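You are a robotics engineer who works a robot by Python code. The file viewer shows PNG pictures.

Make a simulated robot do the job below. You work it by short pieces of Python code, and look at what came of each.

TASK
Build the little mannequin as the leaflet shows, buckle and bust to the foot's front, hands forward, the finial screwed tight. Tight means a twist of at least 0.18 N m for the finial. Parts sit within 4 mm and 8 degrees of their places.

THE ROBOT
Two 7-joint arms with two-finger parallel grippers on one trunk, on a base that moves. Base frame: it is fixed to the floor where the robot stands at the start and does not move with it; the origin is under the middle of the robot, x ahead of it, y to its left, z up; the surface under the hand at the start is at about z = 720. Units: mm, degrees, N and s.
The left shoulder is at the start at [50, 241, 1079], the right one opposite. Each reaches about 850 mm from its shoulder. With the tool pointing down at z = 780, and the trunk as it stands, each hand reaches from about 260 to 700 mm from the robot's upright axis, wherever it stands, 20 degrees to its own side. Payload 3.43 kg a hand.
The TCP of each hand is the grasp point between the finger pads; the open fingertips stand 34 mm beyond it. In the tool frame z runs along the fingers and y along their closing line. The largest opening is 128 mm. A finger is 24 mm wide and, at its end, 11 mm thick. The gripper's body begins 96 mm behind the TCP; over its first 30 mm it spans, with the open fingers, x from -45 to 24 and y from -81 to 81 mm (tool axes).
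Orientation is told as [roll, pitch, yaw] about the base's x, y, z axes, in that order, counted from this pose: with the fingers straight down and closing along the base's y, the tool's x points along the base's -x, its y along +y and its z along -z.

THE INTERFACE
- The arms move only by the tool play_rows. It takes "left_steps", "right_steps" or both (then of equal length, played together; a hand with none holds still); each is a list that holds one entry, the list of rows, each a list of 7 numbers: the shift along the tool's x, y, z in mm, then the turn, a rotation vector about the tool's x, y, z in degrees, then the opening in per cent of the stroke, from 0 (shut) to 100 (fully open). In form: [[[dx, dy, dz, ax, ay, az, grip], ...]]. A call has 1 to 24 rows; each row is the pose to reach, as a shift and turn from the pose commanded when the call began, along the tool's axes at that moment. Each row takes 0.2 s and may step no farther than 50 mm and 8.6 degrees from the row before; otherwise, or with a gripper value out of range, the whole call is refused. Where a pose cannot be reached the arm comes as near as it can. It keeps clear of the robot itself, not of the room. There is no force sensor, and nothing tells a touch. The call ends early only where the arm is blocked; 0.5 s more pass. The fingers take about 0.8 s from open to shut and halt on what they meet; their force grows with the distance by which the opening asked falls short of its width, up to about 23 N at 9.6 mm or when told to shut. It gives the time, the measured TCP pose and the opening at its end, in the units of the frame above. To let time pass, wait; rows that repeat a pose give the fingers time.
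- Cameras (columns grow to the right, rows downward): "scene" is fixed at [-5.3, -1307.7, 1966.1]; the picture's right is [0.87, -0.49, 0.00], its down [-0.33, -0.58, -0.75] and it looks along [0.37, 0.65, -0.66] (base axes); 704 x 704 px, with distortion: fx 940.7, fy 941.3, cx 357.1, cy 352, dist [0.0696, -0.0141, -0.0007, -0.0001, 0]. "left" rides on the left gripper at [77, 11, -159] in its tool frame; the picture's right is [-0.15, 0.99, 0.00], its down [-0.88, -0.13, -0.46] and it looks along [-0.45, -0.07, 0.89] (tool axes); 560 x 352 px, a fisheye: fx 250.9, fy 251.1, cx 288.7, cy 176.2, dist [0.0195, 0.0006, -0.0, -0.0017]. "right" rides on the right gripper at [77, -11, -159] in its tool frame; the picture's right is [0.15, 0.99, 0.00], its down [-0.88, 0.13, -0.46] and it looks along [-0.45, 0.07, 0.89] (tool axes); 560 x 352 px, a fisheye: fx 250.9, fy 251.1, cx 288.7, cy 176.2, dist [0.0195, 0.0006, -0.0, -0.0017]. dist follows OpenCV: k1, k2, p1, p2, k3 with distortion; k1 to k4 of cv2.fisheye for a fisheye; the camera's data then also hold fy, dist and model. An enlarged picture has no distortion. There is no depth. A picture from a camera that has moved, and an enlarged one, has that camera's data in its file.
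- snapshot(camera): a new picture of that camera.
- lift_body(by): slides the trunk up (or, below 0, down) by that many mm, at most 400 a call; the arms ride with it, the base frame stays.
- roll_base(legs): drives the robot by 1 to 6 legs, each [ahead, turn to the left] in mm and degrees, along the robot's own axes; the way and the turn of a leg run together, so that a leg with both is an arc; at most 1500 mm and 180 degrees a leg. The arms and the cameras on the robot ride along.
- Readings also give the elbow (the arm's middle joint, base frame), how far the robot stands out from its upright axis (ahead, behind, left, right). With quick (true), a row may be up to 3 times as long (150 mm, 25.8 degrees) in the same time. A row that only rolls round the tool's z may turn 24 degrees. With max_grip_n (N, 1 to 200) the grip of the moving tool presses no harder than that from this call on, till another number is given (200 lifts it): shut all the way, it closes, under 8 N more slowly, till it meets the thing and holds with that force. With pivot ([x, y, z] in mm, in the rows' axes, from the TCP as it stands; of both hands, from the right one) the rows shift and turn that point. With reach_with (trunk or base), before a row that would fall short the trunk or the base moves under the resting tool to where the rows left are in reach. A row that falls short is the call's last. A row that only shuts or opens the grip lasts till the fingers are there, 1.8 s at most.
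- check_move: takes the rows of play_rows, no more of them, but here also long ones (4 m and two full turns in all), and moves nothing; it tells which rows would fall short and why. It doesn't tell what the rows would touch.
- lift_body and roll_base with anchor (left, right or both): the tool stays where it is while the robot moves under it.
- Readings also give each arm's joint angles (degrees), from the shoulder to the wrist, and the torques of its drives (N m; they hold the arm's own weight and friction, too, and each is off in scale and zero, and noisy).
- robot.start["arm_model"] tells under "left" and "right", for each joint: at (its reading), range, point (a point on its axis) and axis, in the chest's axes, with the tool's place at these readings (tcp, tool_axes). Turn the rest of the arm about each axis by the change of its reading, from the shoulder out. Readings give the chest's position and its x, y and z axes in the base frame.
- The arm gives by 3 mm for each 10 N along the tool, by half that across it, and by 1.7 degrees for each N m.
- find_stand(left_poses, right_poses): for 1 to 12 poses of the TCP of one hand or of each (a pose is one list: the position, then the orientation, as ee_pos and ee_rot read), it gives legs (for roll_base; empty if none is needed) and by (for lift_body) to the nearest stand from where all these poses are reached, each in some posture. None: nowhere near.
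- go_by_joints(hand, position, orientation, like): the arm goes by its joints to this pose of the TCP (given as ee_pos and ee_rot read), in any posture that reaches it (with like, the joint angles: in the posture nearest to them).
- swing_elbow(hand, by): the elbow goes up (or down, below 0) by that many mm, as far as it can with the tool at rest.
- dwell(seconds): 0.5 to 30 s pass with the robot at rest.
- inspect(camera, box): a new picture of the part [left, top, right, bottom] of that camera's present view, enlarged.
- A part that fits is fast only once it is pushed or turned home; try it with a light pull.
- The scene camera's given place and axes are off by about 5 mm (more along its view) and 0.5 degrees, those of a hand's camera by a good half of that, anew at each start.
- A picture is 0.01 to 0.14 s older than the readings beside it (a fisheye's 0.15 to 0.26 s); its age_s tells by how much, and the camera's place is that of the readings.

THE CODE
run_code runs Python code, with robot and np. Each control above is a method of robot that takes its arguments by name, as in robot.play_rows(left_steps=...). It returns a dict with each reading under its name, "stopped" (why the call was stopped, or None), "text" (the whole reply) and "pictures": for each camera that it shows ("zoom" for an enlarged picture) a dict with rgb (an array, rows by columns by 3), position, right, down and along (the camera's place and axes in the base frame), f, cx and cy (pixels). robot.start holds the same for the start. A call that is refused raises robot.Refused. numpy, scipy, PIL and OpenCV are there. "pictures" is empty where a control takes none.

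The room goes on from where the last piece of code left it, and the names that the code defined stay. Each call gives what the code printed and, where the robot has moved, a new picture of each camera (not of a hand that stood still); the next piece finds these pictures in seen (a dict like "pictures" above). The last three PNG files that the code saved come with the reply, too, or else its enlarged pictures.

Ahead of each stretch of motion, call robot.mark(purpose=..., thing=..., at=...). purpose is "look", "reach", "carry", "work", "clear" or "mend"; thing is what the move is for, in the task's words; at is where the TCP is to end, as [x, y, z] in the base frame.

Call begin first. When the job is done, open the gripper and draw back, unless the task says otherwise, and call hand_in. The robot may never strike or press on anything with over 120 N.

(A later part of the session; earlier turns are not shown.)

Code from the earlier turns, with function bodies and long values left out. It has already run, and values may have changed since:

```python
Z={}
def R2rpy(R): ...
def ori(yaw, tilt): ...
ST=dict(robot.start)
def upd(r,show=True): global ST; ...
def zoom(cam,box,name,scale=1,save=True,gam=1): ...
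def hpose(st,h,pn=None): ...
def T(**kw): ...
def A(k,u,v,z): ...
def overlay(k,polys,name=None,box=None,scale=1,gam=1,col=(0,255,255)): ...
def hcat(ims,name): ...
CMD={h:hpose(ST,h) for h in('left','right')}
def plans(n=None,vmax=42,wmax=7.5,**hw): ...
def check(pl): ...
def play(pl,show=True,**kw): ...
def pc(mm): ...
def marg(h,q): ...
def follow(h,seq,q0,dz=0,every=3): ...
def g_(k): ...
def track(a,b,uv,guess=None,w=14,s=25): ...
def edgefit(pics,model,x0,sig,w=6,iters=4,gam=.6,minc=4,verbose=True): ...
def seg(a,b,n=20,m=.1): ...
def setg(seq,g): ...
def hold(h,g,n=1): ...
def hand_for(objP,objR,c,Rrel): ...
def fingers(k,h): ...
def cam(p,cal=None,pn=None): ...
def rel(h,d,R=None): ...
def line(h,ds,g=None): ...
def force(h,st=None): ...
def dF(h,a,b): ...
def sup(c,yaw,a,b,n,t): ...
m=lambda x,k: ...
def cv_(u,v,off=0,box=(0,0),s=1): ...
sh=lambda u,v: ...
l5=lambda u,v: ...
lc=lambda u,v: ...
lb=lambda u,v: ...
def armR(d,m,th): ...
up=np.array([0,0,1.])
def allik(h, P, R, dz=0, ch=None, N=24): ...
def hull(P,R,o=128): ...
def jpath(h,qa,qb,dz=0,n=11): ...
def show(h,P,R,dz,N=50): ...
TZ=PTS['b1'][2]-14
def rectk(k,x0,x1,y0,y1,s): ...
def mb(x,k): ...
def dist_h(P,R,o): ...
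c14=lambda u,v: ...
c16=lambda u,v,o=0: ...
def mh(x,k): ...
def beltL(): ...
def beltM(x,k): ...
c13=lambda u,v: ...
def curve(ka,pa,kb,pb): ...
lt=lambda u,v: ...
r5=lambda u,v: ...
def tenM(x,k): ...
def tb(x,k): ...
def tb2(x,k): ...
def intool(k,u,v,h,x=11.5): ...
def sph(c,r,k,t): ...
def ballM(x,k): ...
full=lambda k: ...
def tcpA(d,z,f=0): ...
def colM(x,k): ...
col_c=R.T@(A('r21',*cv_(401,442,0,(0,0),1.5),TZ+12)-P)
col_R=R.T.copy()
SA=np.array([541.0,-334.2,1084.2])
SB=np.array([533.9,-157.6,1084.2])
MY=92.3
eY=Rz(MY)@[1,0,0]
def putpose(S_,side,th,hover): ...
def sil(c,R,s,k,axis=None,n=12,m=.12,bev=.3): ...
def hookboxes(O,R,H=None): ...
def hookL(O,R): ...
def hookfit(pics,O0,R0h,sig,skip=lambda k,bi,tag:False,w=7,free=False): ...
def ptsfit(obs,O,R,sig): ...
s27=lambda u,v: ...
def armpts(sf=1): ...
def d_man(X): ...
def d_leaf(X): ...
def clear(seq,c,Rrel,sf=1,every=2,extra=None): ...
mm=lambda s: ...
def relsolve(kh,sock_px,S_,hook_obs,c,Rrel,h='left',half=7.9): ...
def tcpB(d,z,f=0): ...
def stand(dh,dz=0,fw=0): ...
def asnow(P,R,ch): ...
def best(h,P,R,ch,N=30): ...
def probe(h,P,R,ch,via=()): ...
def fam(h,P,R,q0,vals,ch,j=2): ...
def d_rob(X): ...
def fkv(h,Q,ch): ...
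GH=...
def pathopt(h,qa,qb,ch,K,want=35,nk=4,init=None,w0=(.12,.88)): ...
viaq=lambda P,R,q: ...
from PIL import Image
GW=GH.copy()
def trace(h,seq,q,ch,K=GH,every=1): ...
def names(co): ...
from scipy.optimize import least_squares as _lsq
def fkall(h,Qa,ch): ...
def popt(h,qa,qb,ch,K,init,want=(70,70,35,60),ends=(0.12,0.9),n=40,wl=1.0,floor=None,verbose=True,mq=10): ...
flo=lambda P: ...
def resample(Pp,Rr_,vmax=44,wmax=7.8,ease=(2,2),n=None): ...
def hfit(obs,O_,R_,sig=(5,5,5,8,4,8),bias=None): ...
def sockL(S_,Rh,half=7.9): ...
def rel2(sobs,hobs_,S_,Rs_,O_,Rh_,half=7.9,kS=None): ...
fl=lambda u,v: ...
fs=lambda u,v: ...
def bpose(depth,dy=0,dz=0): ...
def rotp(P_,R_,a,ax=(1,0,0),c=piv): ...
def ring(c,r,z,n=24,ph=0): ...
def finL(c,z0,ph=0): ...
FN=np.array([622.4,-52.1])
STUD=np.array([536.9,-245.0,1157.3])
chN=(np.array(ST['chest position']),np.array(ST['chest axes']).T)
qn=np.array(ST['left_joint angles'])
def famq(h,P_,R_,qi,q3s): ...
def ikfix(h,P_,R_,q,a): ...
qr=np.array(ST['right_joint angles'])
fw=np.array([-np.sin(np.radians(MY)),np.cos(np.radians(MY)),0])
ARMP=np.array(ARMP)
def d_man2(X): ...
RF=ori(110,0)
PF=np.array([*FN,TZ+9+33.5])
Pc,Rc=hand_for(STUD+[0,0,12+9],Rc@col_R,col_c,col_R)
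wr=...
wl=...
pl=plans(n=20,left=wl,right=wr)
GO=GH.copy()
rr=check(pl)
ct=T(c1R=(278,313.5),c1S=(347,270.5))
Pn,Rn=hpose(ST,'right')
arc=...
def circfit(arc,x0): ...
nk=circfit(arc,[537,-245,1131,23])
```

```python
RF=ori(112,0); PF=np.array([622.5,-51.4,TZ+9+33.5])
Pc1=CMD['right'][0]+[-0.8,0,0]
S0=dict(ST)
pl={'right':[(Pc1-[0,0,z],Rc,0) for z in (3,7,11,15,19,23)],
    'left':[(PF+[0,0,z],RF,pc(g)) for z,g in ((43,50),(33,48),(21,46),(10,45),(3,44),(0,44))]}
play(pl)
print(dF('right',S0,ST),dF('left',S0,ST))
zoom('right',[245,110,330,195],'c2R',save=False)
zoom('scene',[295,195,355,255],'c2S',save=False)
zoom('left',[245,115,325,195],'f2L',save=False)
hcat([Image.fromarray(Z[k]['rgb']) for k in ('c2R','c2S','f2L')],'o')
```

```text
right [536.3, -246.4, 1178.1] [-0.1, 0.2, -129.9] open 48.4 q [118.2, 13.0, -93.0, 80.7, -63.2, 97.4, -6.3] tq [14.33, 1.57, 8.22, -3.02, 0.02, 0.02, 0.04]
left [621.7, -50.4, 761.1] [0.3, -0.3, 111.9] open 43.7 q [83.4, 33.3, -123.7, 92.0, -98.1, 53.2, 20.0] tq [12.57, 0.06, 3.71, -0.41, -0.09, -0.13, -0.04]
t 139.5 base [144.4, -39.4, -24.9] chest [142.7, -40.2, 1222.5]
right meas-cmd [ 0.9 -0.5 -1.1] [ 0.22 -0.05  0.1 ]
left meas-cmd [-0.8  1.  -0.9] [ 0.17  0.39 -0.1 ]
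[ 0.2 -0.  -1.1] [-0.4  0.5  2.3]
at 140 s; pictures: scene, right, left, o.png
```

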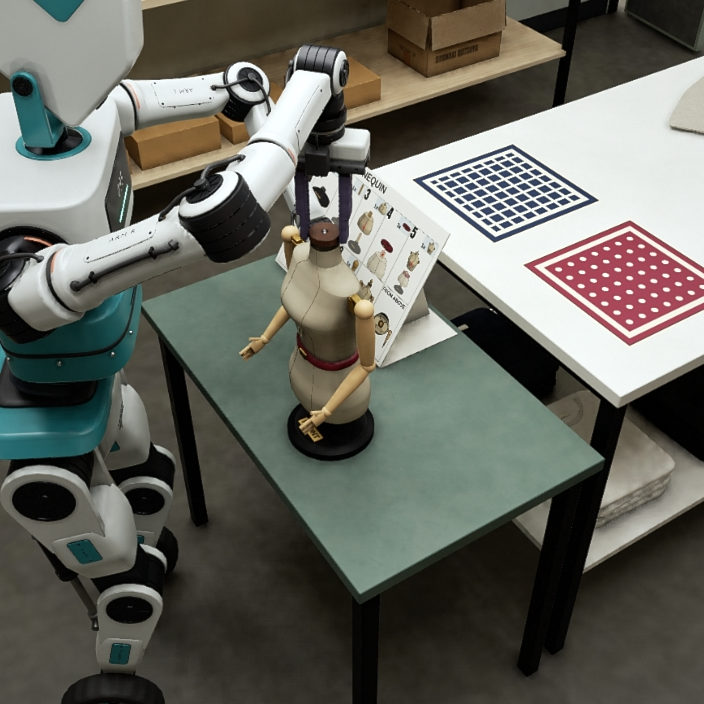

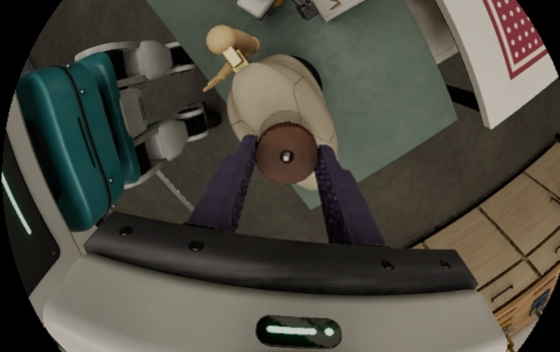

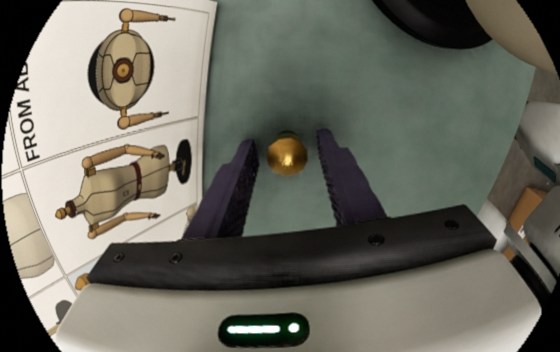

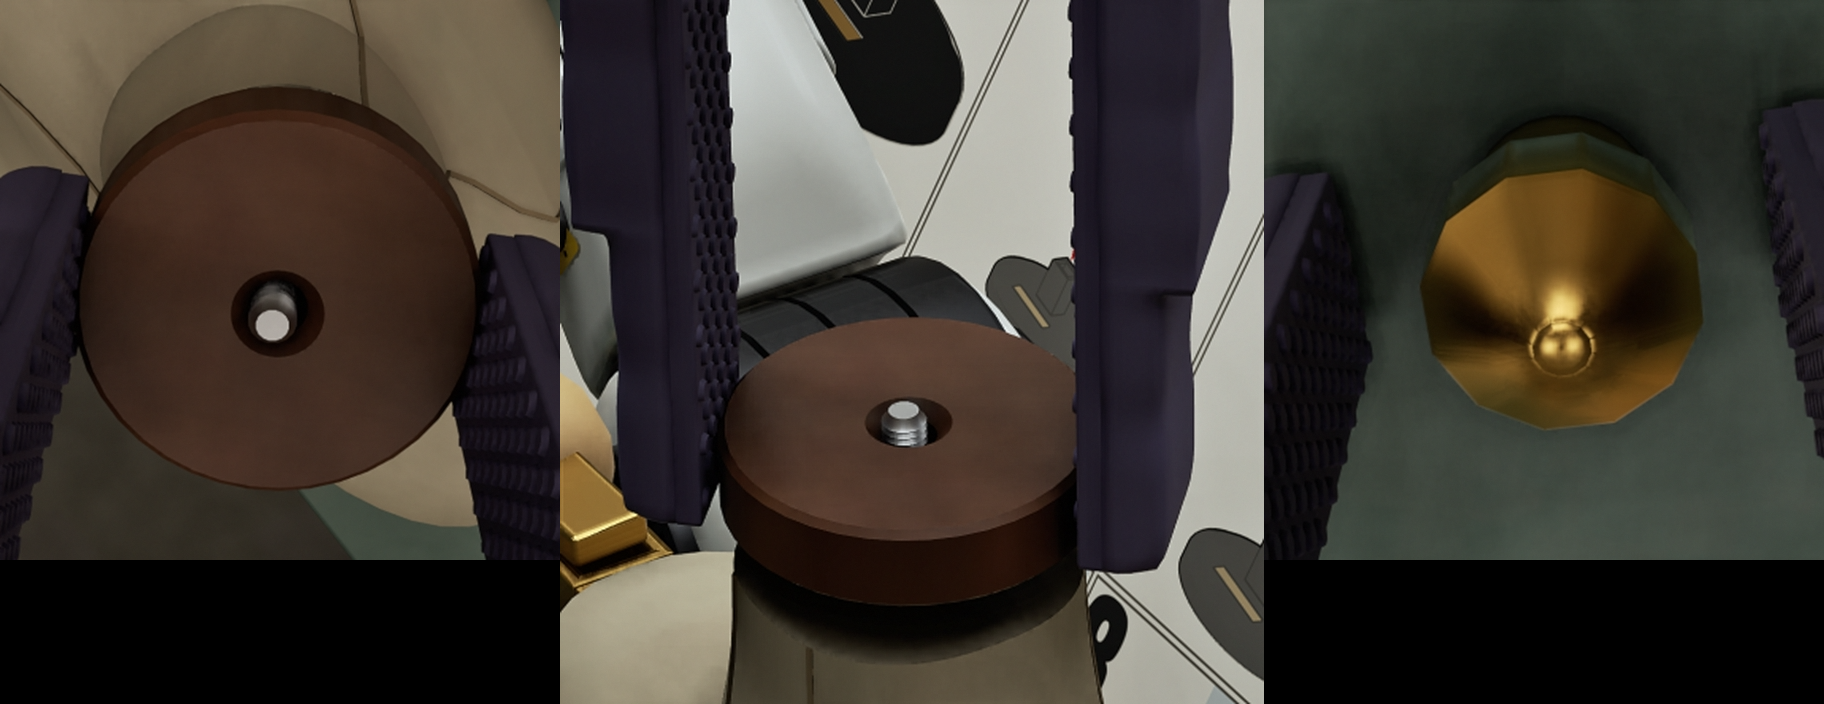

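```python
Pn,Rn=hpose(ST,'left')
for px,z in (((298,347),TZ+41.5),((298,300),TZ+30)):
    p=A('f2L',*px,z); print(p.round(2),(Rn.T@(p-Pn)).round(2))
p=A('f2L',298,300,TZ+30); ft=Rn.T@(p-Pn)
PF2=PF+Rn@np.array([ft[0],ft[1],0])*0.9; PF2[2]=PF[2]; print(PF2)
S0=dict(ST)
pl={'right':[(Pc1+[-0.3,0,-z],Rc,0) for z in (27,30.5,33.2)],
    'left':[(PF2,RF,pc(44))]*3}
play(pl)
print(dF('right',S0,ST))
zoom('scene',[295,195,355,255],'c3S',save=False)
zoom('left',[245,115,325,195],'f3L',save=False)
hcat([Image.fromarray(Z[k]['rgb']) for k in ('c3S','f3L')],'o')
```

```text
[621.4  -51.65 761.02] [1.05 0.74 0.08]
[621.44 -51.76 749.52] [ 1.22  0.68 11.58]
[622.34 -52.65 762.02]
right [536.5, -246.4, 1168.9] [-0.1, 0.2, -129.9] open 48.4 q [117.4, 13.2, -93.5, 81.8, -63.9, 96.4, -5.9] tq [13.69, 1.4, 8.06, -3.12, -0.1, -0.02, 0.06]
left [622.0, -50.6, 761.3] [0.3, -0.3, 111.9] open 43.7 q [83.3, 33.2, -123.7, 92.0, -98.2, 53.2, 20.2] tq [13.55, -0.18, 3.61, -0.41, 0.0, -0.07, 0.01]
t 140.4 base [144.4, -39.4, -24.9] chest [142.7, -40.2, 1222.5]
right meas-cmd [ 1.4 -0.5 -0.1] [ 0.22 -0.05  0.1 ]
left meas-cmd [-0.3  2.1 -0.7] [ 0.17  0.39 -0.1 ]
[-0.5  0.2  1.1]
at 140 s; pictures: scene, right, o.png
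```

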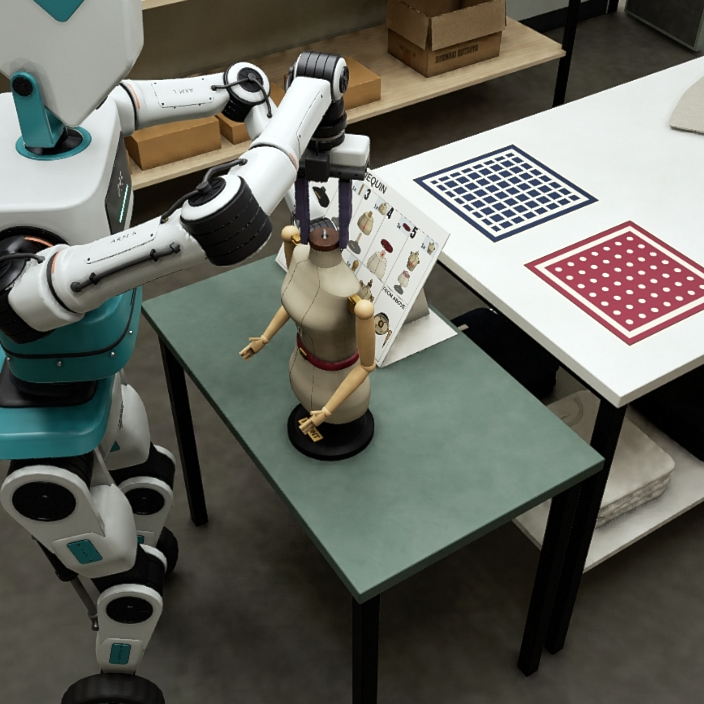

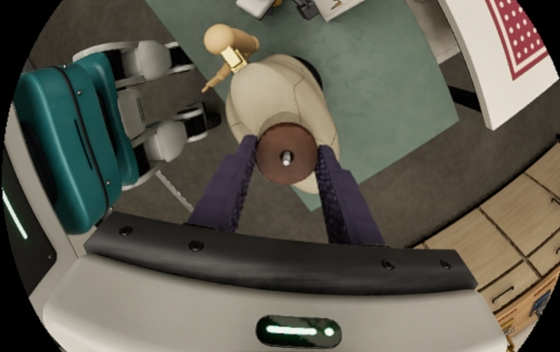

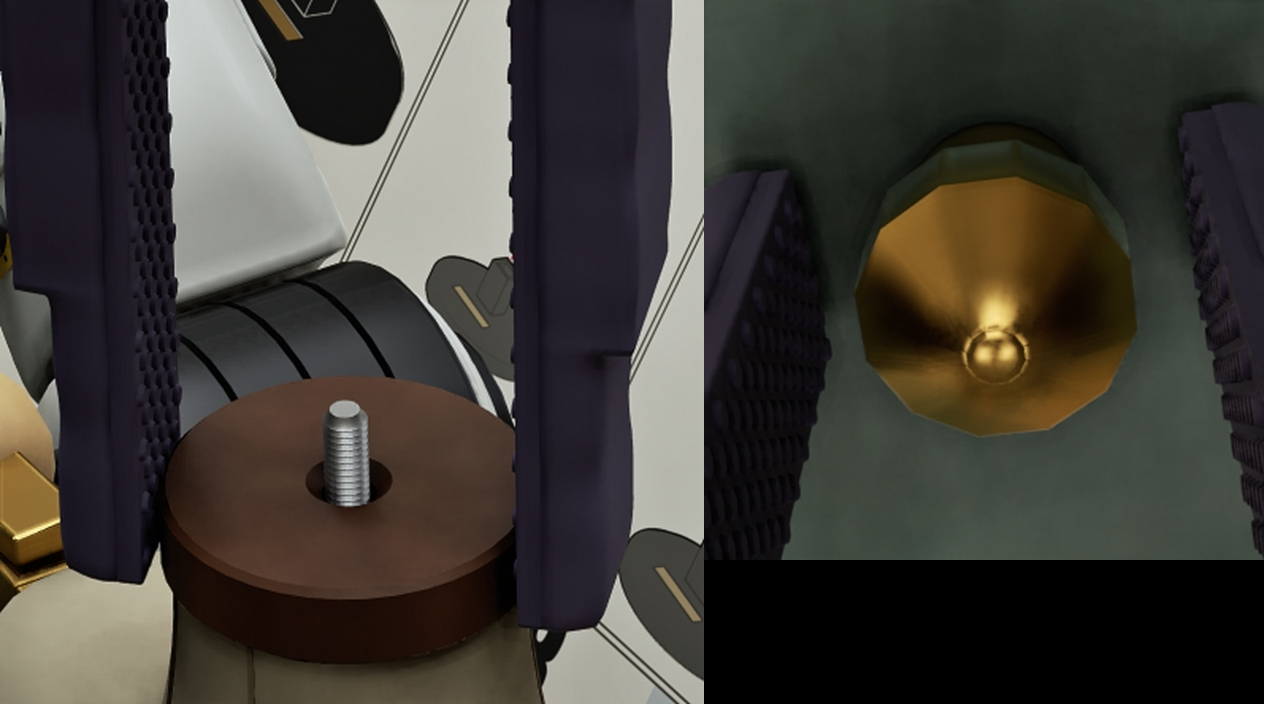

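```python
qr=np.array(ST['right_joint angles']); SC=np.array([-5.3,-1307.7,1966.1])
def occl(h,q,tg):
    Pp,Rr_,J=fkall(h,q[None],chN); J=J[0]
    pts=[np.r_[J[1]*(1-s)+J[3]*s,55] for s in np.linspace(0,1,6)]+[np.r_[J[3]*(1-s)+J[5]*s,50] for s in np.linspace(0,1,7)]+[np.r_[Pp[0]+Rr_[0]@k[:3],k[3]+8] for k in GH]
    pts=np.array(pts); d=(tg-SC)/np.linalg.norm(tg-SC); v=pts[:,:3]-SC
    return (np.linalg.norm(v-(v@d)[:,None]*d,axis=1)-pts[:,3]).min(),J[3]
for P_ in [(330,-520,1050),(350,-450,1100),(300,-560,1000),(600,-520,900),(600,-550,1000),(450,-600,900),(560,-480,1200),(400,-480,1200),(640,-480,1050)]:
    for a in (-95,-110):
        q,e=ikfix('right',np.array(P_,float),ori(-150,0),qr,a)
        o1,el=occl('right',q,np.array([537,-245,1160.])); o2,_=occl('right',q,np.array([500,-270,740.]))
        print(P_,q.round(),'e%.0f'%e,'neck',round(o1),'foot',round(o2),el.round())
```

```text
(330, -520, 1050) [106.  77. -95. 118. -82.  97. -14.] e0 neck 41 foot -1 [  39. -585. 1245.]
(330, -520, 1050) [ 119.   76. -110.  118.  -80.   94.  -14.] e0 neck 41 foot -1 [  37. -583. 1262.]
(350, -450, 1100) [114.  66. -95. 121. -73. 100.   1.] e0 neck -8 foot 40 [  87. -584. 1280.]
(350, -450, 1100) [ 127.   65. -110.  121.  -70.   94.   -1.] e0 neck -8 foot 40 [  80. -578. 1306.]
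(300, -560, 1000) [ 97.  85. -95. 117. -88.  92. -23.] e0 neck 106 foot 4 [   0. -577. 1227.]
(300, -560, 1000) [ 111.   84. -110.  117.  -88.   90.  -23.] e0 neck 106 foot 4 [  -0. -577. 1234.]
(600, -520, 900) [ 83.  23. -95.  48. -89.  80. -31.] e0 neck 105 foot 57 [ 305. -497. 1187.]
(600, -520, 900) [  89.   22. -110.   48.  -77.   75.  -31.] e0 neck 90 foot 73 [ 310. -494. 1211.]
(600, -550, 1000) [ 93.  24. -95.  44. -85.  90. -36.] e0 neck 57 foot 90 [ 303. -500. 1237.]
(600, -550, 1000) [  99.   23. -110.   44.  -72.   84.  -37.] e0 neck 43 foot 105 [ 305. -496. 1259.]
(450, -600, 900) [ 83.  55. -95.  80. -92.  78. -30.] e0 neck 172 foot -22 [ 156. -581. 1197.]
(450, -600, 900) [  92.   54. -110.   80.  -85.   73.  -30.] e0 neck 166 foot -15 [ 163. -580. 1224.]
(560, -480, 1200) [115.  26. -95.  56. -74. 107. -23.] e0 neck -11 foot 165 [ 275. -495. 1342.]
(560, -480, 1200) [ 122.   24. -110.   56.  -63.  101.  -26.] e0 neck 1 foot 190 [ 267. -485. 1369.]
(400, -480, 1200) [124.  55. -95.  98. -67. 109.  -8.] e0 neck -31 foot 93 [ 132. -567. 1330.]
(400, -480, 1200) [ 135.   53. -110.   98.  -62.  103.  -11.] e0 neck -31 foot 93 [ 119. -556. 1360.]
(640, -480, 1050) [ 98.  12. -95.  36. -83.  94. -32.] e0 neck -7 foot 144 [ 342. -451. 1262.]
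(640, -480, 1050) [ 102.   11. -110.   36.  -69.   90.  -33.] e0 neck -19 foot 160 [ 341. -446. 1281.]
at 140 s; pictures: none, as the robot has not moved
```

```python
robot.mark(purpose='reach',thing='finial',at=list(np.round(PF2)))
play({'right':hold('right',pc(70),1),'left':hold('left',0,1)})
zoom('scene',[295,195,355,255],'c4S',save=False)
zoom('left',[245,115,325,195],'f4L',save=False)
hcat([Image.fromarray(Z[k]['rgb']) for k in ('c4S','f4L')],'o')
qn=np.array(ST['left_joint angles'])
YS=252
PHv=np.array([536.8,-245.2,1210.])
wl=[(PF2+[0,4,45],ori(112,0),0),(np.array([618,-20,900.]),ori(118,0),0),(np.array([615,-20,1060.]),ori(155,0),0),(np.array([595,-80,1190.]),ori(195,0),0),(np.array([552,-200,1225.]),ori(235,0),0),(PHv,ori(YS,0),0)]
Pr=CMD['right'][0]
wr=[(Pr+[0,0,45],Rc,pc(70)),(np.array([552,-340,1228.]),ori(-131,0),pc(70)),(np.array([575,-480,1160.]),ori(-134,0),pc(70)),(np.array([580,-540,970.]),ori(-140,0),pc(70))]
pl=plans(n=24,left=wl,right=wr)
Qs=trace('left',pl['left'],qn,chN,K=GH,every=2)
Qs=trace('right',pl['right'],qr,chN,K=GW,every=2)
print([round(np.linalg.norm(a[0]-b[0])) for a,b in zip(pl['left'],pl['right'])])
rr=check(pl)
```

```text
right [536.5, -246.4, 1168.9] [-0.1, 0.2, -129.9] open 70.3 q [117.4, 13.2, -93.5, 81.8, -63.9, 96.4, -5.9] tq [14.31, 1.05, 8.15, -2.92, 0.0, 0.03, 0.01]
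left [622.1, -50.6, 761.3] [0.3, -0.3, 111.9] open 28.9 q [83.3, 33.2, -123.7, 92.0, -98.2, 53.3, 20.1] tq [13.53, -0.58, 3.94, -0.44, 0.11, -0.05, 0.02]
t 141.4 base [144.4, -39.4, -24.9] chest [142.7, -40.1, 1222.5]
right meas-cmd [ 1.4 -0.5 -0.1] [ 0.22 -0.05  0.1 ]
left meas-cmd [-0.2  2.1 -0.7] [ 0.17  0.39 -0.1 ]
0 [622. -52. 776.] [  0.   0. 112.] [  85.   34. -123.   94.  -98.   54.   21.] e0.0 m 24 [ 47.  45.  19. 217.]
2 [621. -33. 854.] [  0.   0. 114.] [  95.   42. -122.  105.  -94.   62.   22.] e0.0 m 25 [ 36.  84.  98. 209.]
4 [617. -20. 933.] [  0.   0. 123.] [ 105.   47. -119.  112.  -87.   70.   29.] e0.0 m 28 [ 40. 126. 177. 206.]
6 [616. -20. 996.] [  0.   0. 137.] [ 112.   49. -115.  113.  -80.   77.   42.] e0.0 m 31 [ 39. 160. 239. 217.]
8 [ 615.  -20. 1048.] [  0.   0. 152.] [ 118.   49. -113.  112.  -74.   82.   55.] e0.0 m 32 [ 67. 191. 291. 232.]
10 [ 612.  -27. 1104.] [  0.   0. 166.] [ 124.   46. -111.  108.  -67.   88.   69.] e0.0 m 27 [ 75. 228. 348. 231.]
12 [ 604.  -51. 1156.] [   0.    0. -179.] [ 129.   41. -109.  102.  -60.   92.   83.] e0.0 m 23 [ 64. 269. 400. 221.]
14 [ 595.  -81. 1190.] [   0.    0. -165.] [ 132.   34. -108.   96.  -55.   93.   98.] e0.0 m 22 [ 74. 293. 434. 206.]
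16 [ 581. -120. 1209.] [   0.    0. -150.] [ 134.   26. -109.   90.  -51.   93.  114.] e0.0 m 22 [ 79. 312. 453. 204.]
18 [ 564. -167. 1222.] [   0.    0. -136.] [ 135.   17. -110.   82.  -47.   92.  129.] e0.0 m 23 [ 61. 333. 465. 208.]
20 [ 548. -211. 1224.] [   0.    0. -121.] [ 135.    8. -111.   75.  -44.   92.  143.] e0.0 m 23 [ 40. 350. 467. 217.]
22 [ 538. -242. 1212.] [   0.    0. -109.] [ 135.    2. -113.   71.  -42.   90.  154.] e0.0 m 18 [ 32. 357. 455. 222.]
23 [ 537. -245. 1210.] [   0.    0. -108.] [ 135.    1. -113.   70.  -41.   89.  156.] e0.0 m 16 [ 32. 358. 453. 223.]
0 [ 535. -246. 1177.] [   0.    0. -130.] [118.  13. -93.  81. -63.  97.  -6.] e0.0 m 18 [ 44. 341. 420. 216.]
2 [ 536. -252. 1219.] [   0.    0. -130.] [121.  12. -91.  75. -61. 102.  -9.] e0.0 m 13 [ 49. 364. 462. 220.]
4 [ 544. -297. 1226.] [   0.    0. -130.] [121.  15. -92.  72. -63. 104. -15.] e0.0 m 11 [ 37. 382. 469. 246.]
6 [ 552. -342. 1228.] [   0.    0. -131.] [120.  18. -93.  68. -65. 106. -21.] e0.0 m 9 [ 59. 401. 471. 273.]
8 [ 560. -386. 1220.] [   0.    0. -132.] [119.  20. -95.  64. -68. 106. -28.] e0.0 m 9 [ 83. 420. 463. 298.]
10 [ 567. -427. 1201.] [   0.    0. -132.] [117.  22. -97.  60. -70. 105. -33.] e0.0 m 10 [ 66. 436. 445. 322.]
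12 [ 573. -465. 1176.] [   0.    0. -133.] [114.  24. -98.  57. -73. 103. -38.] e0.0 m 12 [ 63. 447. 419. 346.]
14 [ 576. -494. 1140.] [   0.    0. -135.] [ 110.   26. -100.   56.  -74.  100.  -40.] e0.0 m 15 [ 70. 449. 384. 364.]
16 [ 578. -515. 1100.] [   0.    0. -136.] [ 107.   28. -101.   56.  -76.   96.  -41.] e0.0 m 19 [ 88. 446. 343. 377.]
18 [ 579. -529. 1056.] [   0.    0. -137.] [ 103.   29. -102.   56.  -78.   91.  -41.] e0.0 m 24 [100. 440. 300. 386.]
20 [ 580. -538. 1011.] [   0.    0. -139.] [  99.   29. -103.   56.  -79.   87.  -41.] e0.0 m 28 [ 90. 425. 255. 392.]
22 [ 580. -540.  975.] [   0.    0. -140.] [  95.   29. -104.   55.  -80.   83.  -40.] e0.0 m 32 [ 86. 413. 218. 393.]
23 [ 580. -540.  970.] [   0.    0. -140.] [  95.   29. -104.   55.  -80.   83.  -40.] e0.0 m 32 [ 86. 411. 213. 393.]
[454, 441, 434, 424, 409, 402, 402, 405, 408, 412, 414, 415, 416, 416, 416, 414, 409, 403, 398, 394, 391, 387, 384, 383]
24 rows: every row is in reach
at 141 s; pictures: scene, right, left, o.png
```

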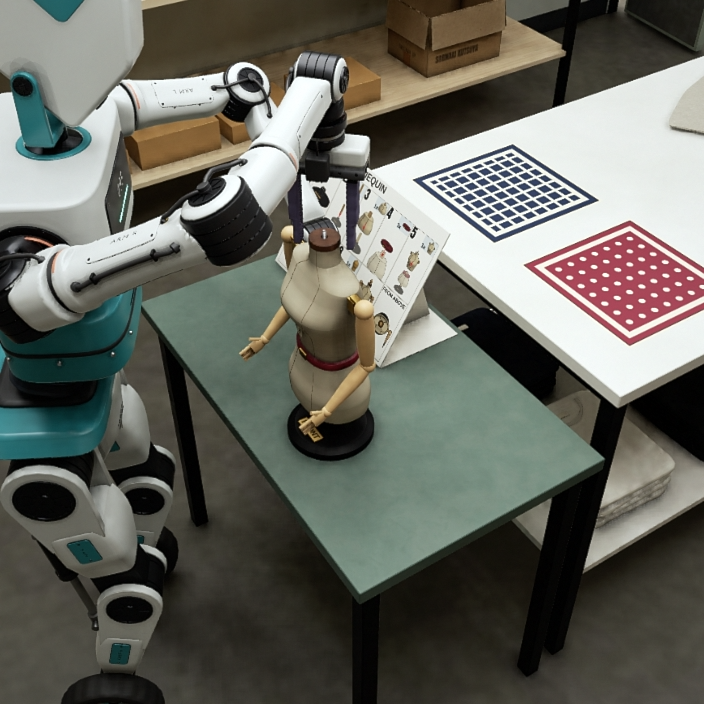

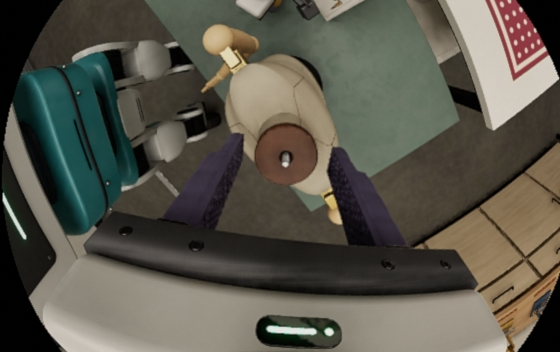

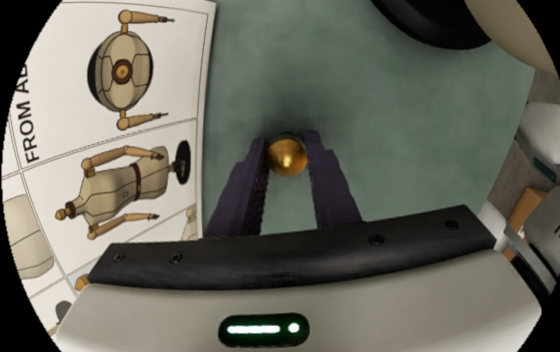

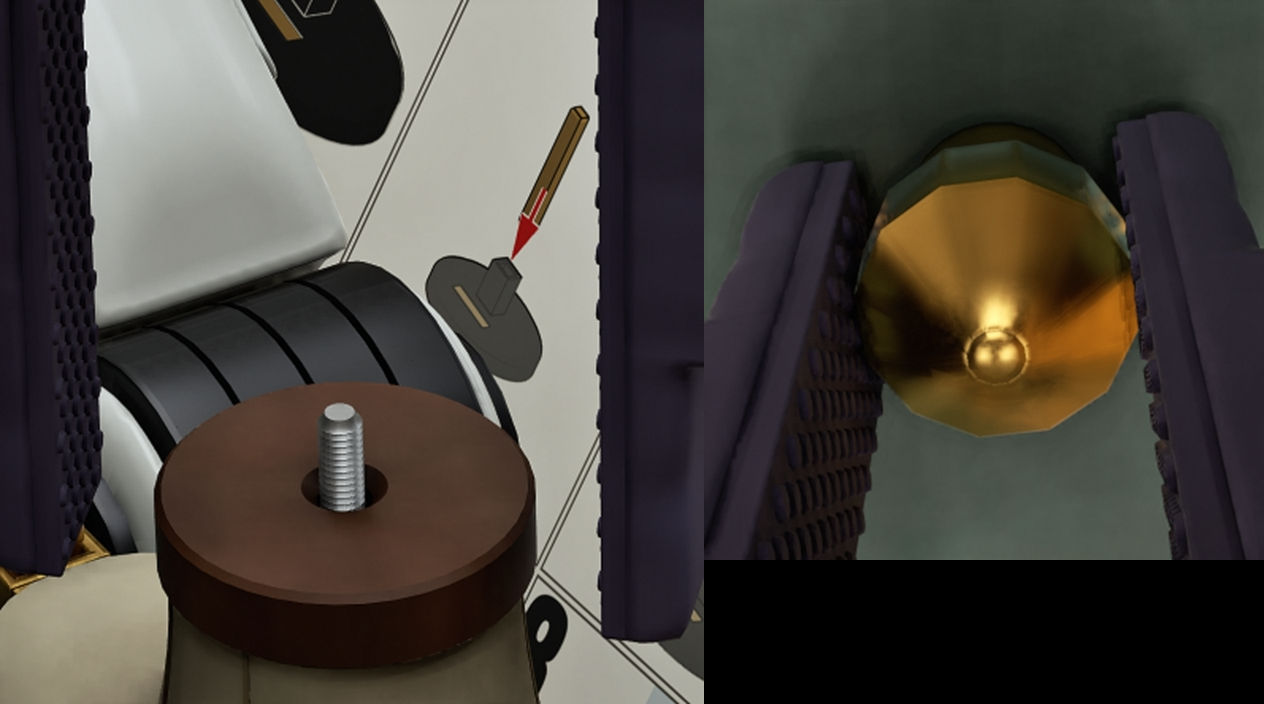

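```python
Pn,Rn=hpose(ST,'left')
p=A('f4L',292,354,TZ+41.5); q_=A('f4L',292.5,307,TZ+30); print((Rn.T@(p-Pn)).round(2),(Rn.T@(q_-Pn)).round(2))
fin_c=Rn.T@(np.array([*(p[:2]+q_[:2])/2,TZ])-Pn); print(fin_c)
zoom('scene',[280,390,385,470],'foot0',save=False); zoom('scene',[225,205,425,470],'all0',save=False)
robot.mark(purpose='carry',thing='finial',at=[537,-245,1199])
play(pl)
upd(robot.dwell(seconds=0.5),False)
zoom('scene',[300,195,350,250],'g1S',save=False)
zoom('left',[245,100,325,180],'g1L',save=False)
hcat([Image.fromarray(Z[k]['rgb']) for k in ('g1S','g1L')],'o')
print(ST['left_elbow'],ST["left joints allow a turn about the tool's z of"])
```

```text
[0.29 0.02 0.28] [ 0.44 -0.02 11.78]
[ 0.55 -0.19 41.78]
left [535.9, -244.9, 1209.5] [-0.2, 0.3, -108.1] open 28.9 q [134.7, 1.0, -114.1, 69.5, -40.6, 89.5, 155.0] tq [13.84, 2.3, 3.25, -5.34, 0.06, -0.04, 0.03]
right [580.6, -539.9, 969.5] [0.1, 0.1, -140.0] open 70.3 q [94.0, 29.2, -102.7, 55.1, -81.0, 83.2, -40.2] tq [17.52, -0.57, 6.96, -1.13, -0.02, -0.03, 0.02]
t 146.5 base [144.4, -39.4, -24.9] chest [142.6, -40.2, 1222.5]
left meas-cmd [-0.9  0.3 -0.5] [ 0.35  0.1  -0.1 ]
right meas-cmd [ 0.6  0.1 -0.5] [-0.01 -0.14 -0.  ]
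[488.3, 51.6, 1435.3] [340.0, -30.0]
at 147 s; pictures: scene, right, left, o.png
```

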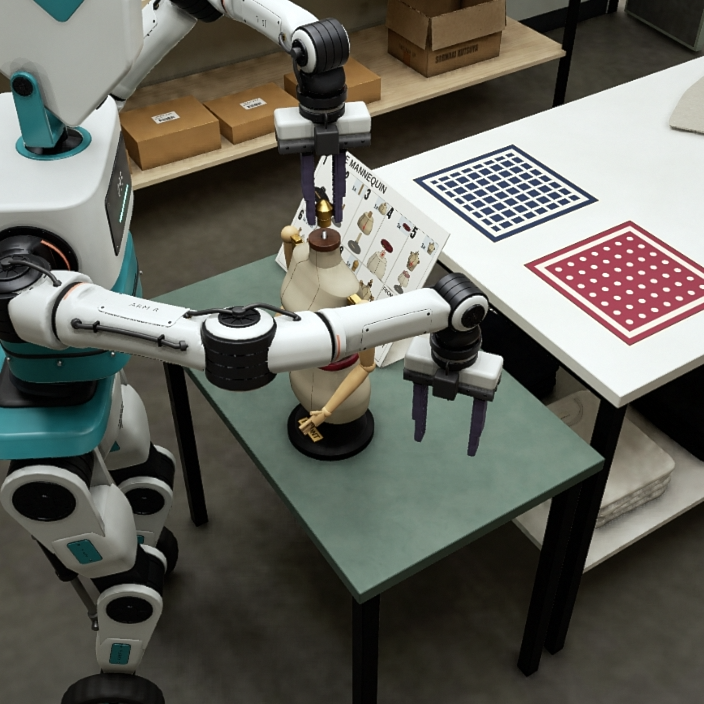

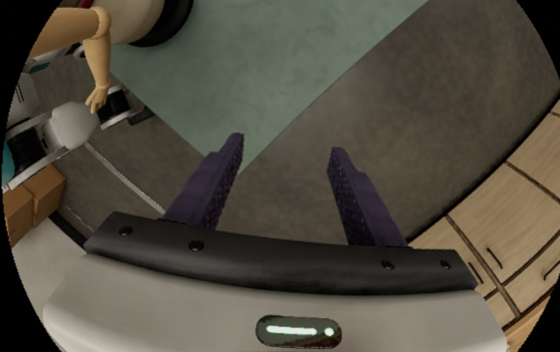

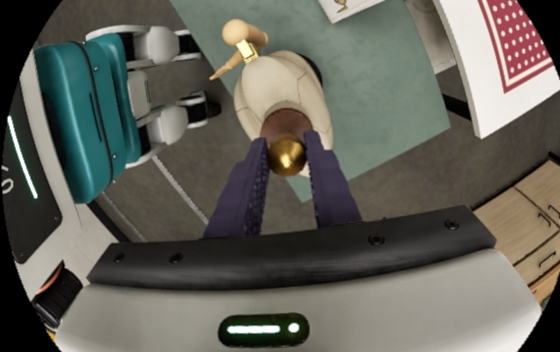

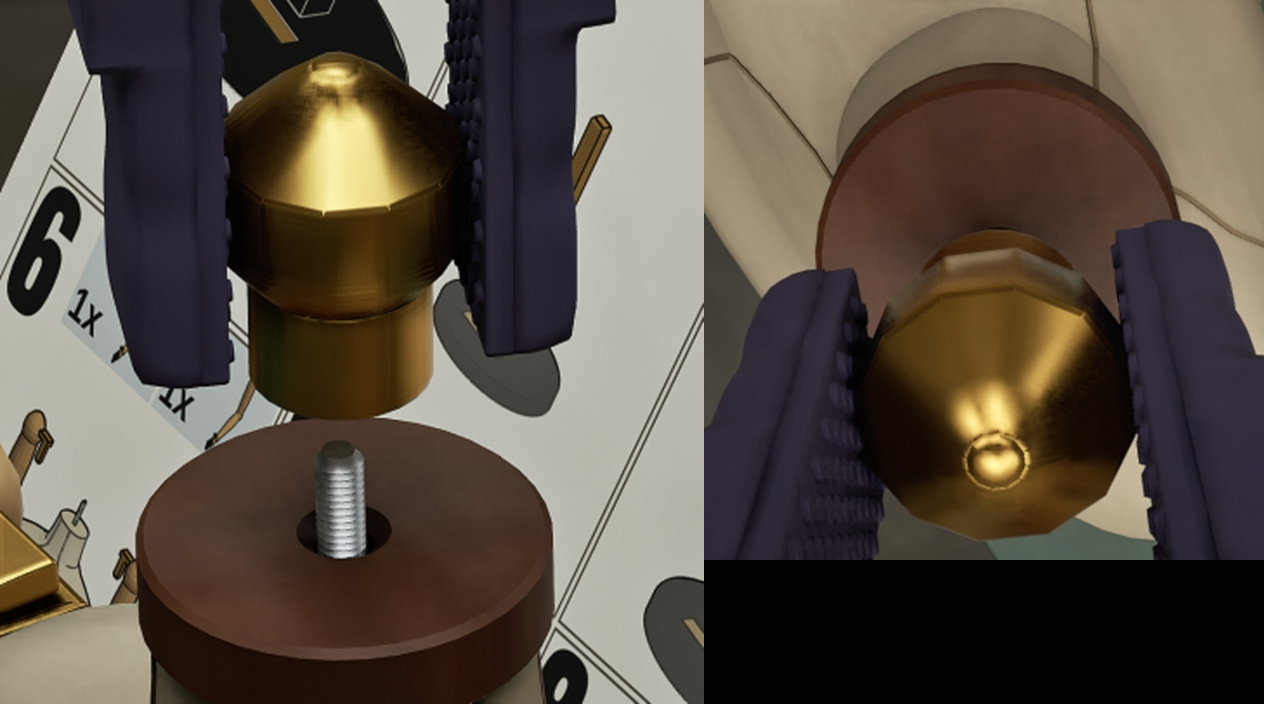

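```python
ftop=T(g1S=(334,68),g1L=(292,460)); print('finial top',ftop)
Pn,Rn=hpose(ST,'left'); print('finial bottom by hand',Pn+Rn@fin_c)
fb=A('g1S',340.5,366,ftop[0][2]-41.7); print('finial bottom scene',fb)
Image.fromarray(Z['g1L']['rgb']).resize((1120,1120)).save('g1L.png')
arc={'g1L':[(292,88),(200,113),(385,113),(135,190),(448,190)],'g1S':[(148,532),(541,532),(345,646),(230,622),(460,622)]}
cc=circfit(arc,[537,-245,1144,23])
print('hole',A('g1S',344,536,cc[2]),'stud tip',A('g1S',338,449,cc[2]+12.9))
hcat([overlay('g1L',[ring(cc,cc[3],cc[2],48)]+finL(ftop[0],ftop[0][2]-41.5,10),None,None,1.6),overlay('g1S',[ring(cc,cc[3],cc[2],48)]+finL(ftop[0],ftop[0][2]-41.5,10),None,None,1.3)],'o')
```

```text
finial top (array([ 536.4, -244.7, 1210.1]), [0.5, 0.5])
finial bottom by hand [ 535.47 -244.09 1168.02]
finial bottom scene [ 537.05 -244.31 1168.4 ]
[ 535.72 -245.06 1145.7    23.24] [ 0.11  0.7  -0.36  0.77 -1.46 -0.64  0.99  0.27 -0.96  0.58]
hole [ 535.95 -246.24 1145.7 ] stud tip [ 535.26 -246.61 1158.6 ]
at 147 s; pictures: g1L.png, o.png
```

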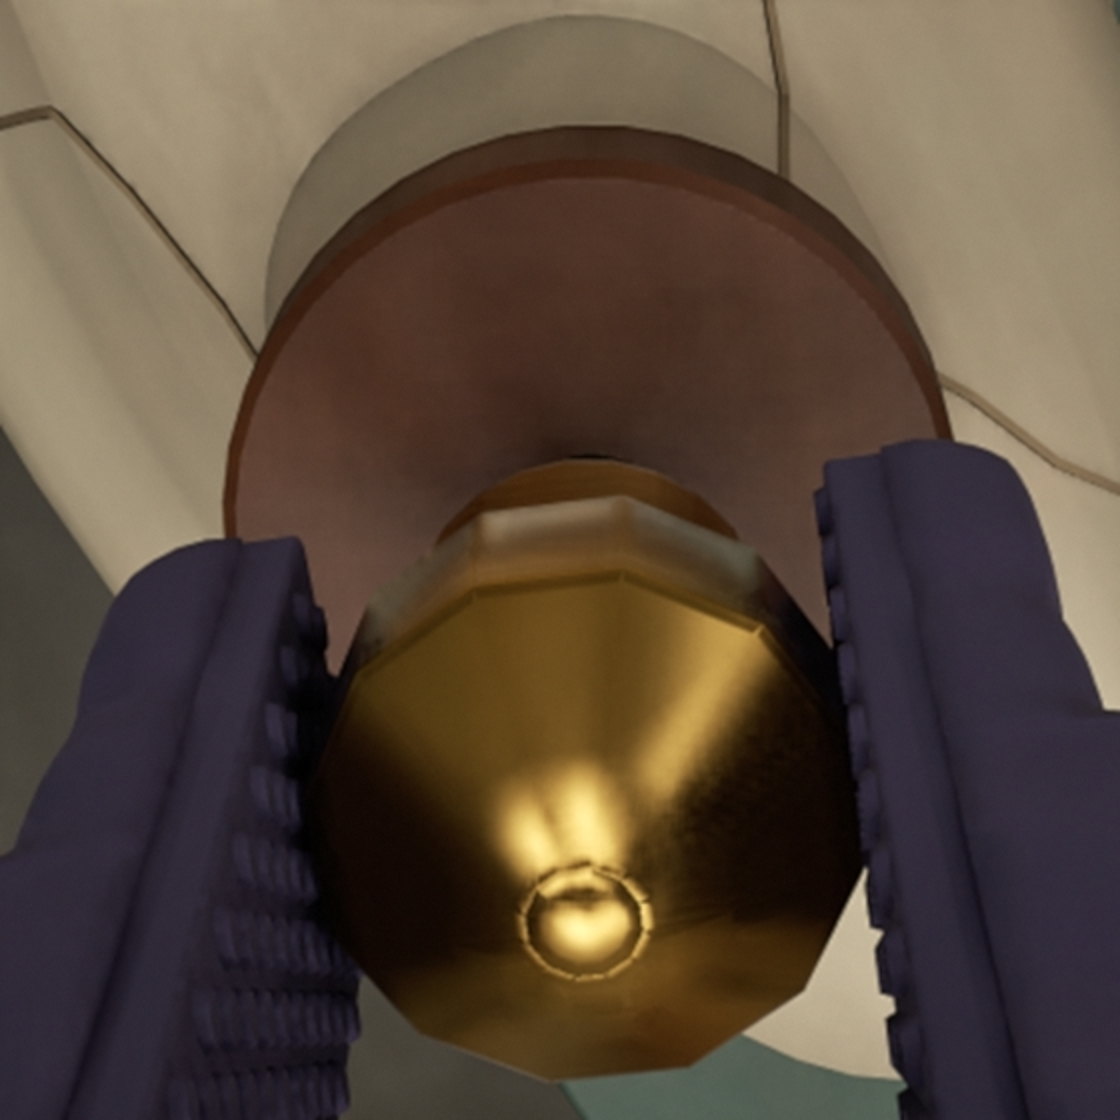

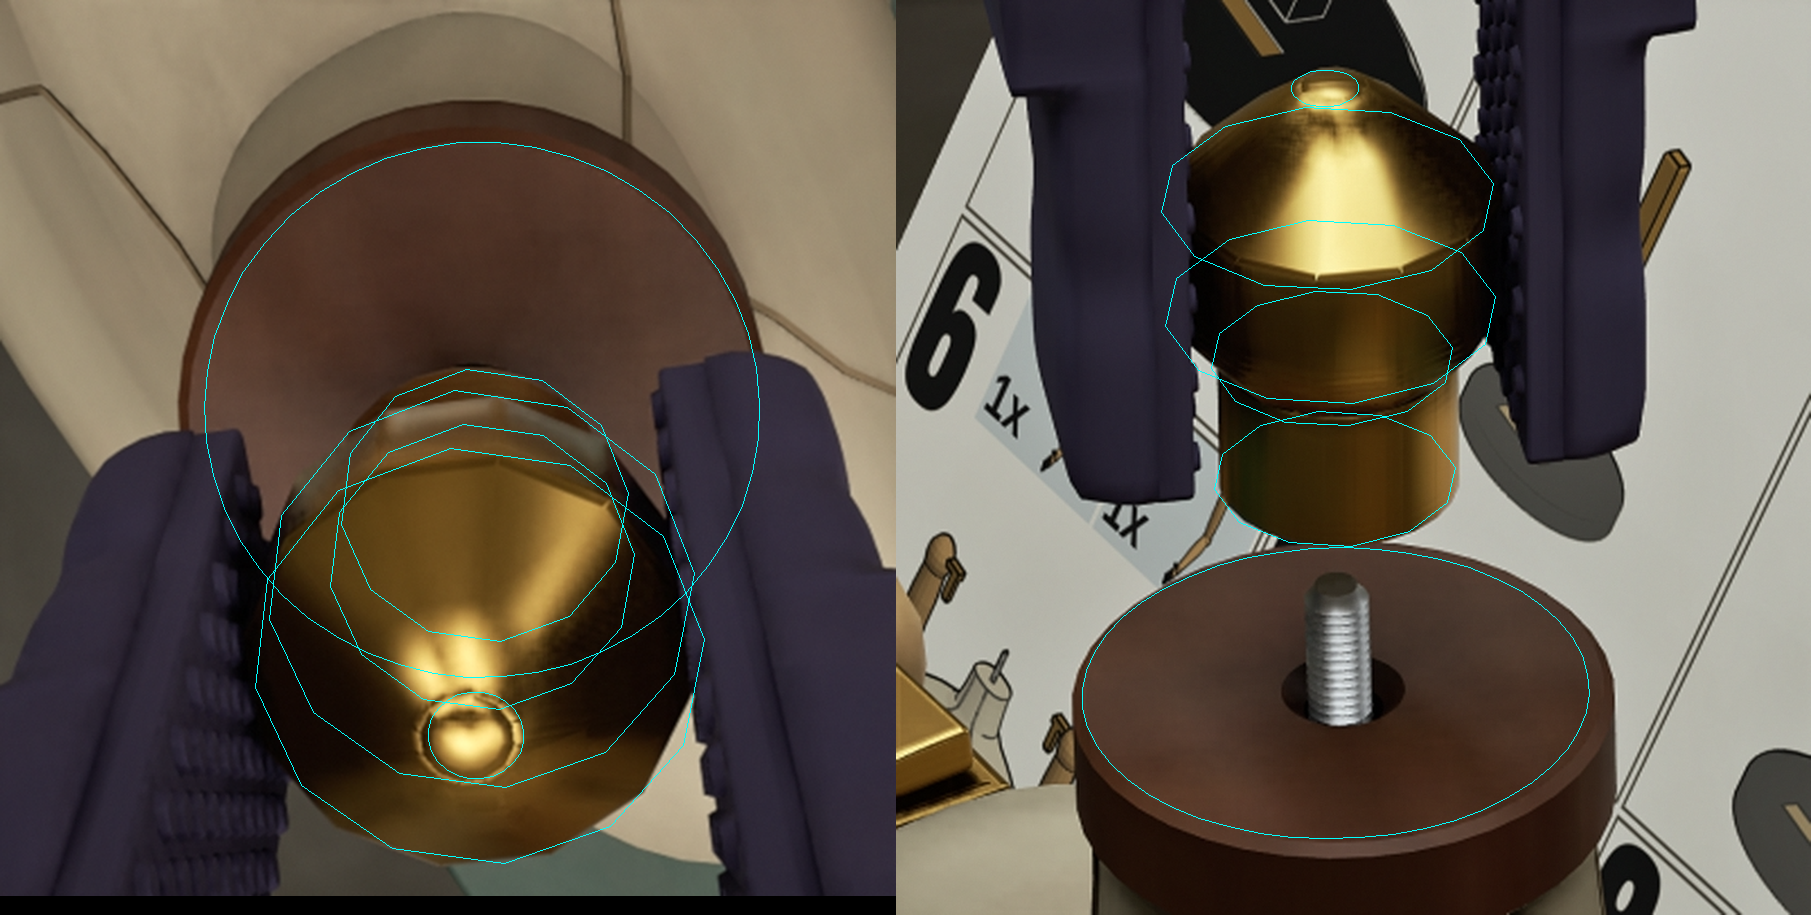

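```python
arc={'g1L':[(295,88.5),(200,116),(390,111),(119,250),(466,220),(141,179),(441,162)],'g1S':[((u-896)/1.3,v/1.3) for u,v in [(1083,700),(1606,700),(1345,843),(1200,820),(1490,818),(1340,545)]]}
cc=circfit(arc,[537,-245,1144,23])
hole=A('g1S',344,536,cc[2]); stip=A('g1S',338,449,cc[2]+12.9)
print('hole',hole,'stud tip',stip)
arcf={'g1L':[(295,230),(240,250),(350,249),(220,270),(368,268)],'g1S':[(248,366),(433,366),(340,418),(275,403),(406,403)]}
fbb=circfit(arcf,[537,-245,1168,11])
hcat([overlay('g1L',[ring(cc,cc[3],cc[2],48),ring(fbb,fbb[3],fbb[2],48)],None,None,1.6),overlay('g1S',[ring(cc,cc[3],cc[2],48),ring(fbb,fbb[3],fbb[2],48)],None,None,1.3)],'o')
```

```text
[ 535.45 -245.62 1145.95   23.87] [ 0.08  0.32  0.13  0.58 -1.04  0.36 -0.58 -0.78  0.99 -0.14 -0.57  0.67 -0.  ]
hole [ 535.79 -246.55 1145.95] stud tip [ 535.1  -246.93 1158.85]
[ 536.33 -244.68 1168.9    10.94] [ 0.19  0.4  -0.43  0.63 -0.71 -0.51  0.44 -0.03 -0.45  0.47]
at 147 s; pictures: o.png
```

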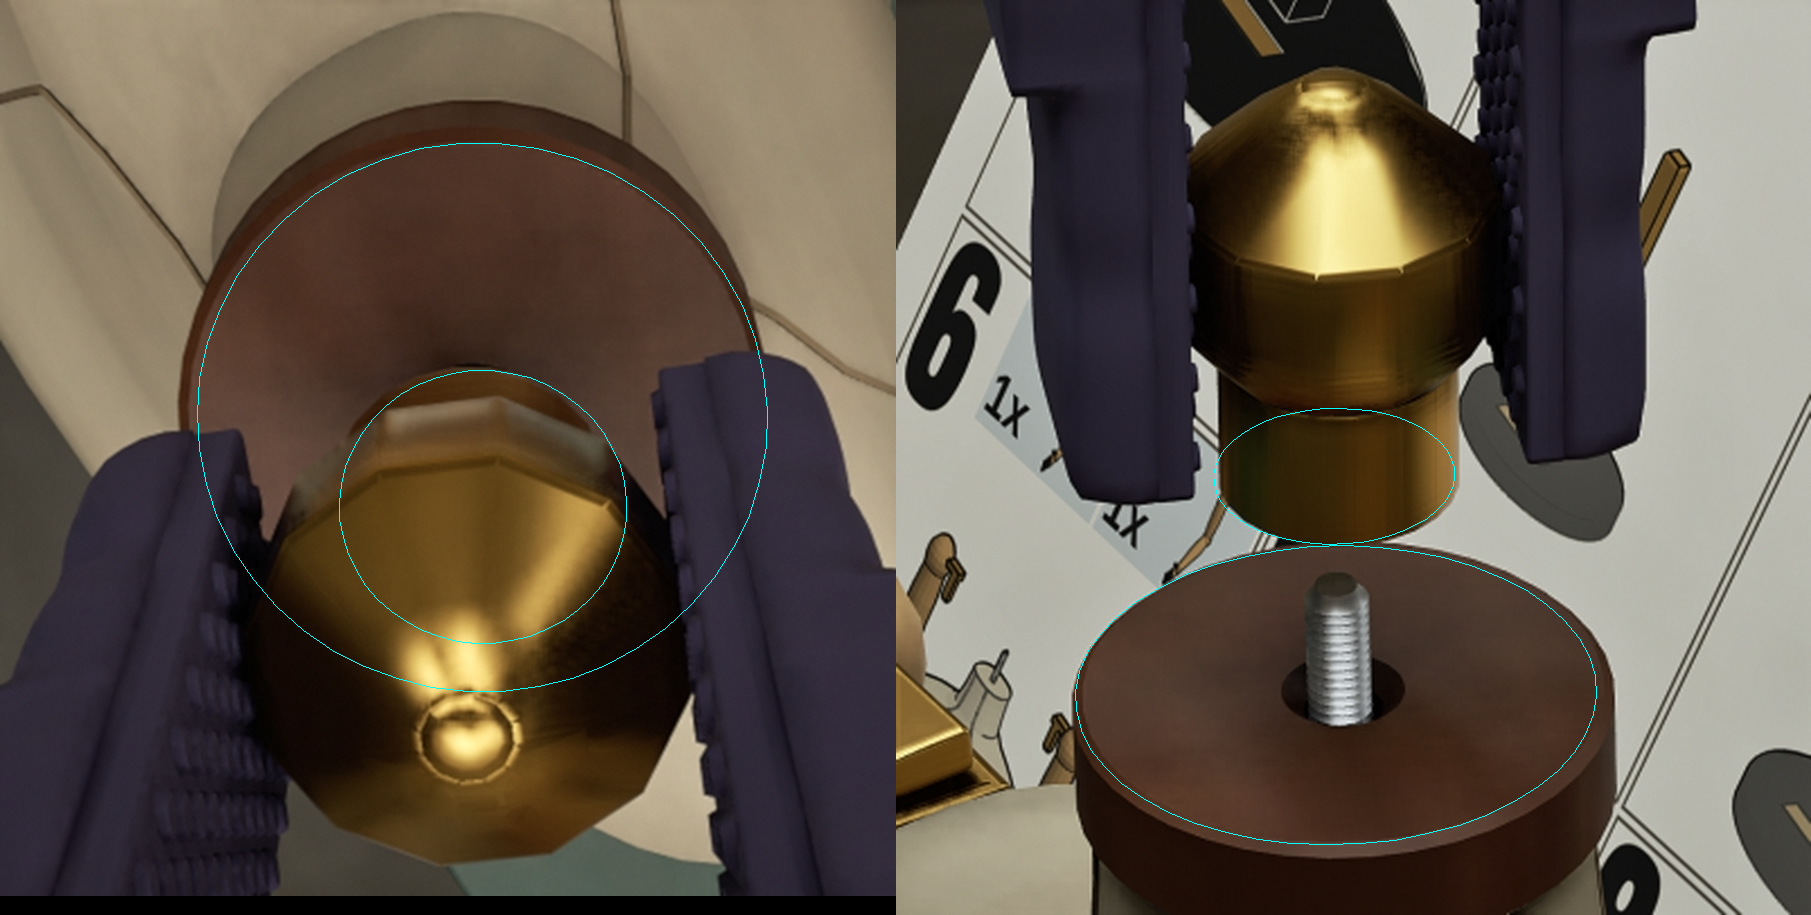

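```python
PX=CMD['left'][0]+[-1.0,-0.8,0]; RX=CMD['left'][1]
S0=dict(ST)
play({'left':[(PX-[0,0,z],RX,0) for z in (2,5.5,8.5,11,13.5)]})
print(dF('left',S0,ST))
def look(n):
    zoom('scene',[300,195,350,250],n+'S',save=False)
    zoom('left',[245,100,325,180],n+'L',save=False)
    hcat([Image.fromarray(Z[k]['rgb']) for k in (n+'S',n+'L')],'o')
look('g2')
```

```text
left [536.4, -245.7, 1196.4] [-0.4, 0.2, -108.3] open 28.9 q [134.0, 1.3, -114.5, 71.6, -41.3, 87.4, 155.7] tq [13.42, 3.17, 3.03, -4.99, -0.05, -0.05, 0.04]
t 148.4 base [144.4, -39.4, -24.9] chest [142.7, -40.2, 1222.5]
left meas-cmd [ 0.6  0.3 -0.1] [ 0.31  0.32 -0.3 ]
[0.1 0.4 1.1]
at 148 s; pictures: scene, left, o.png
```

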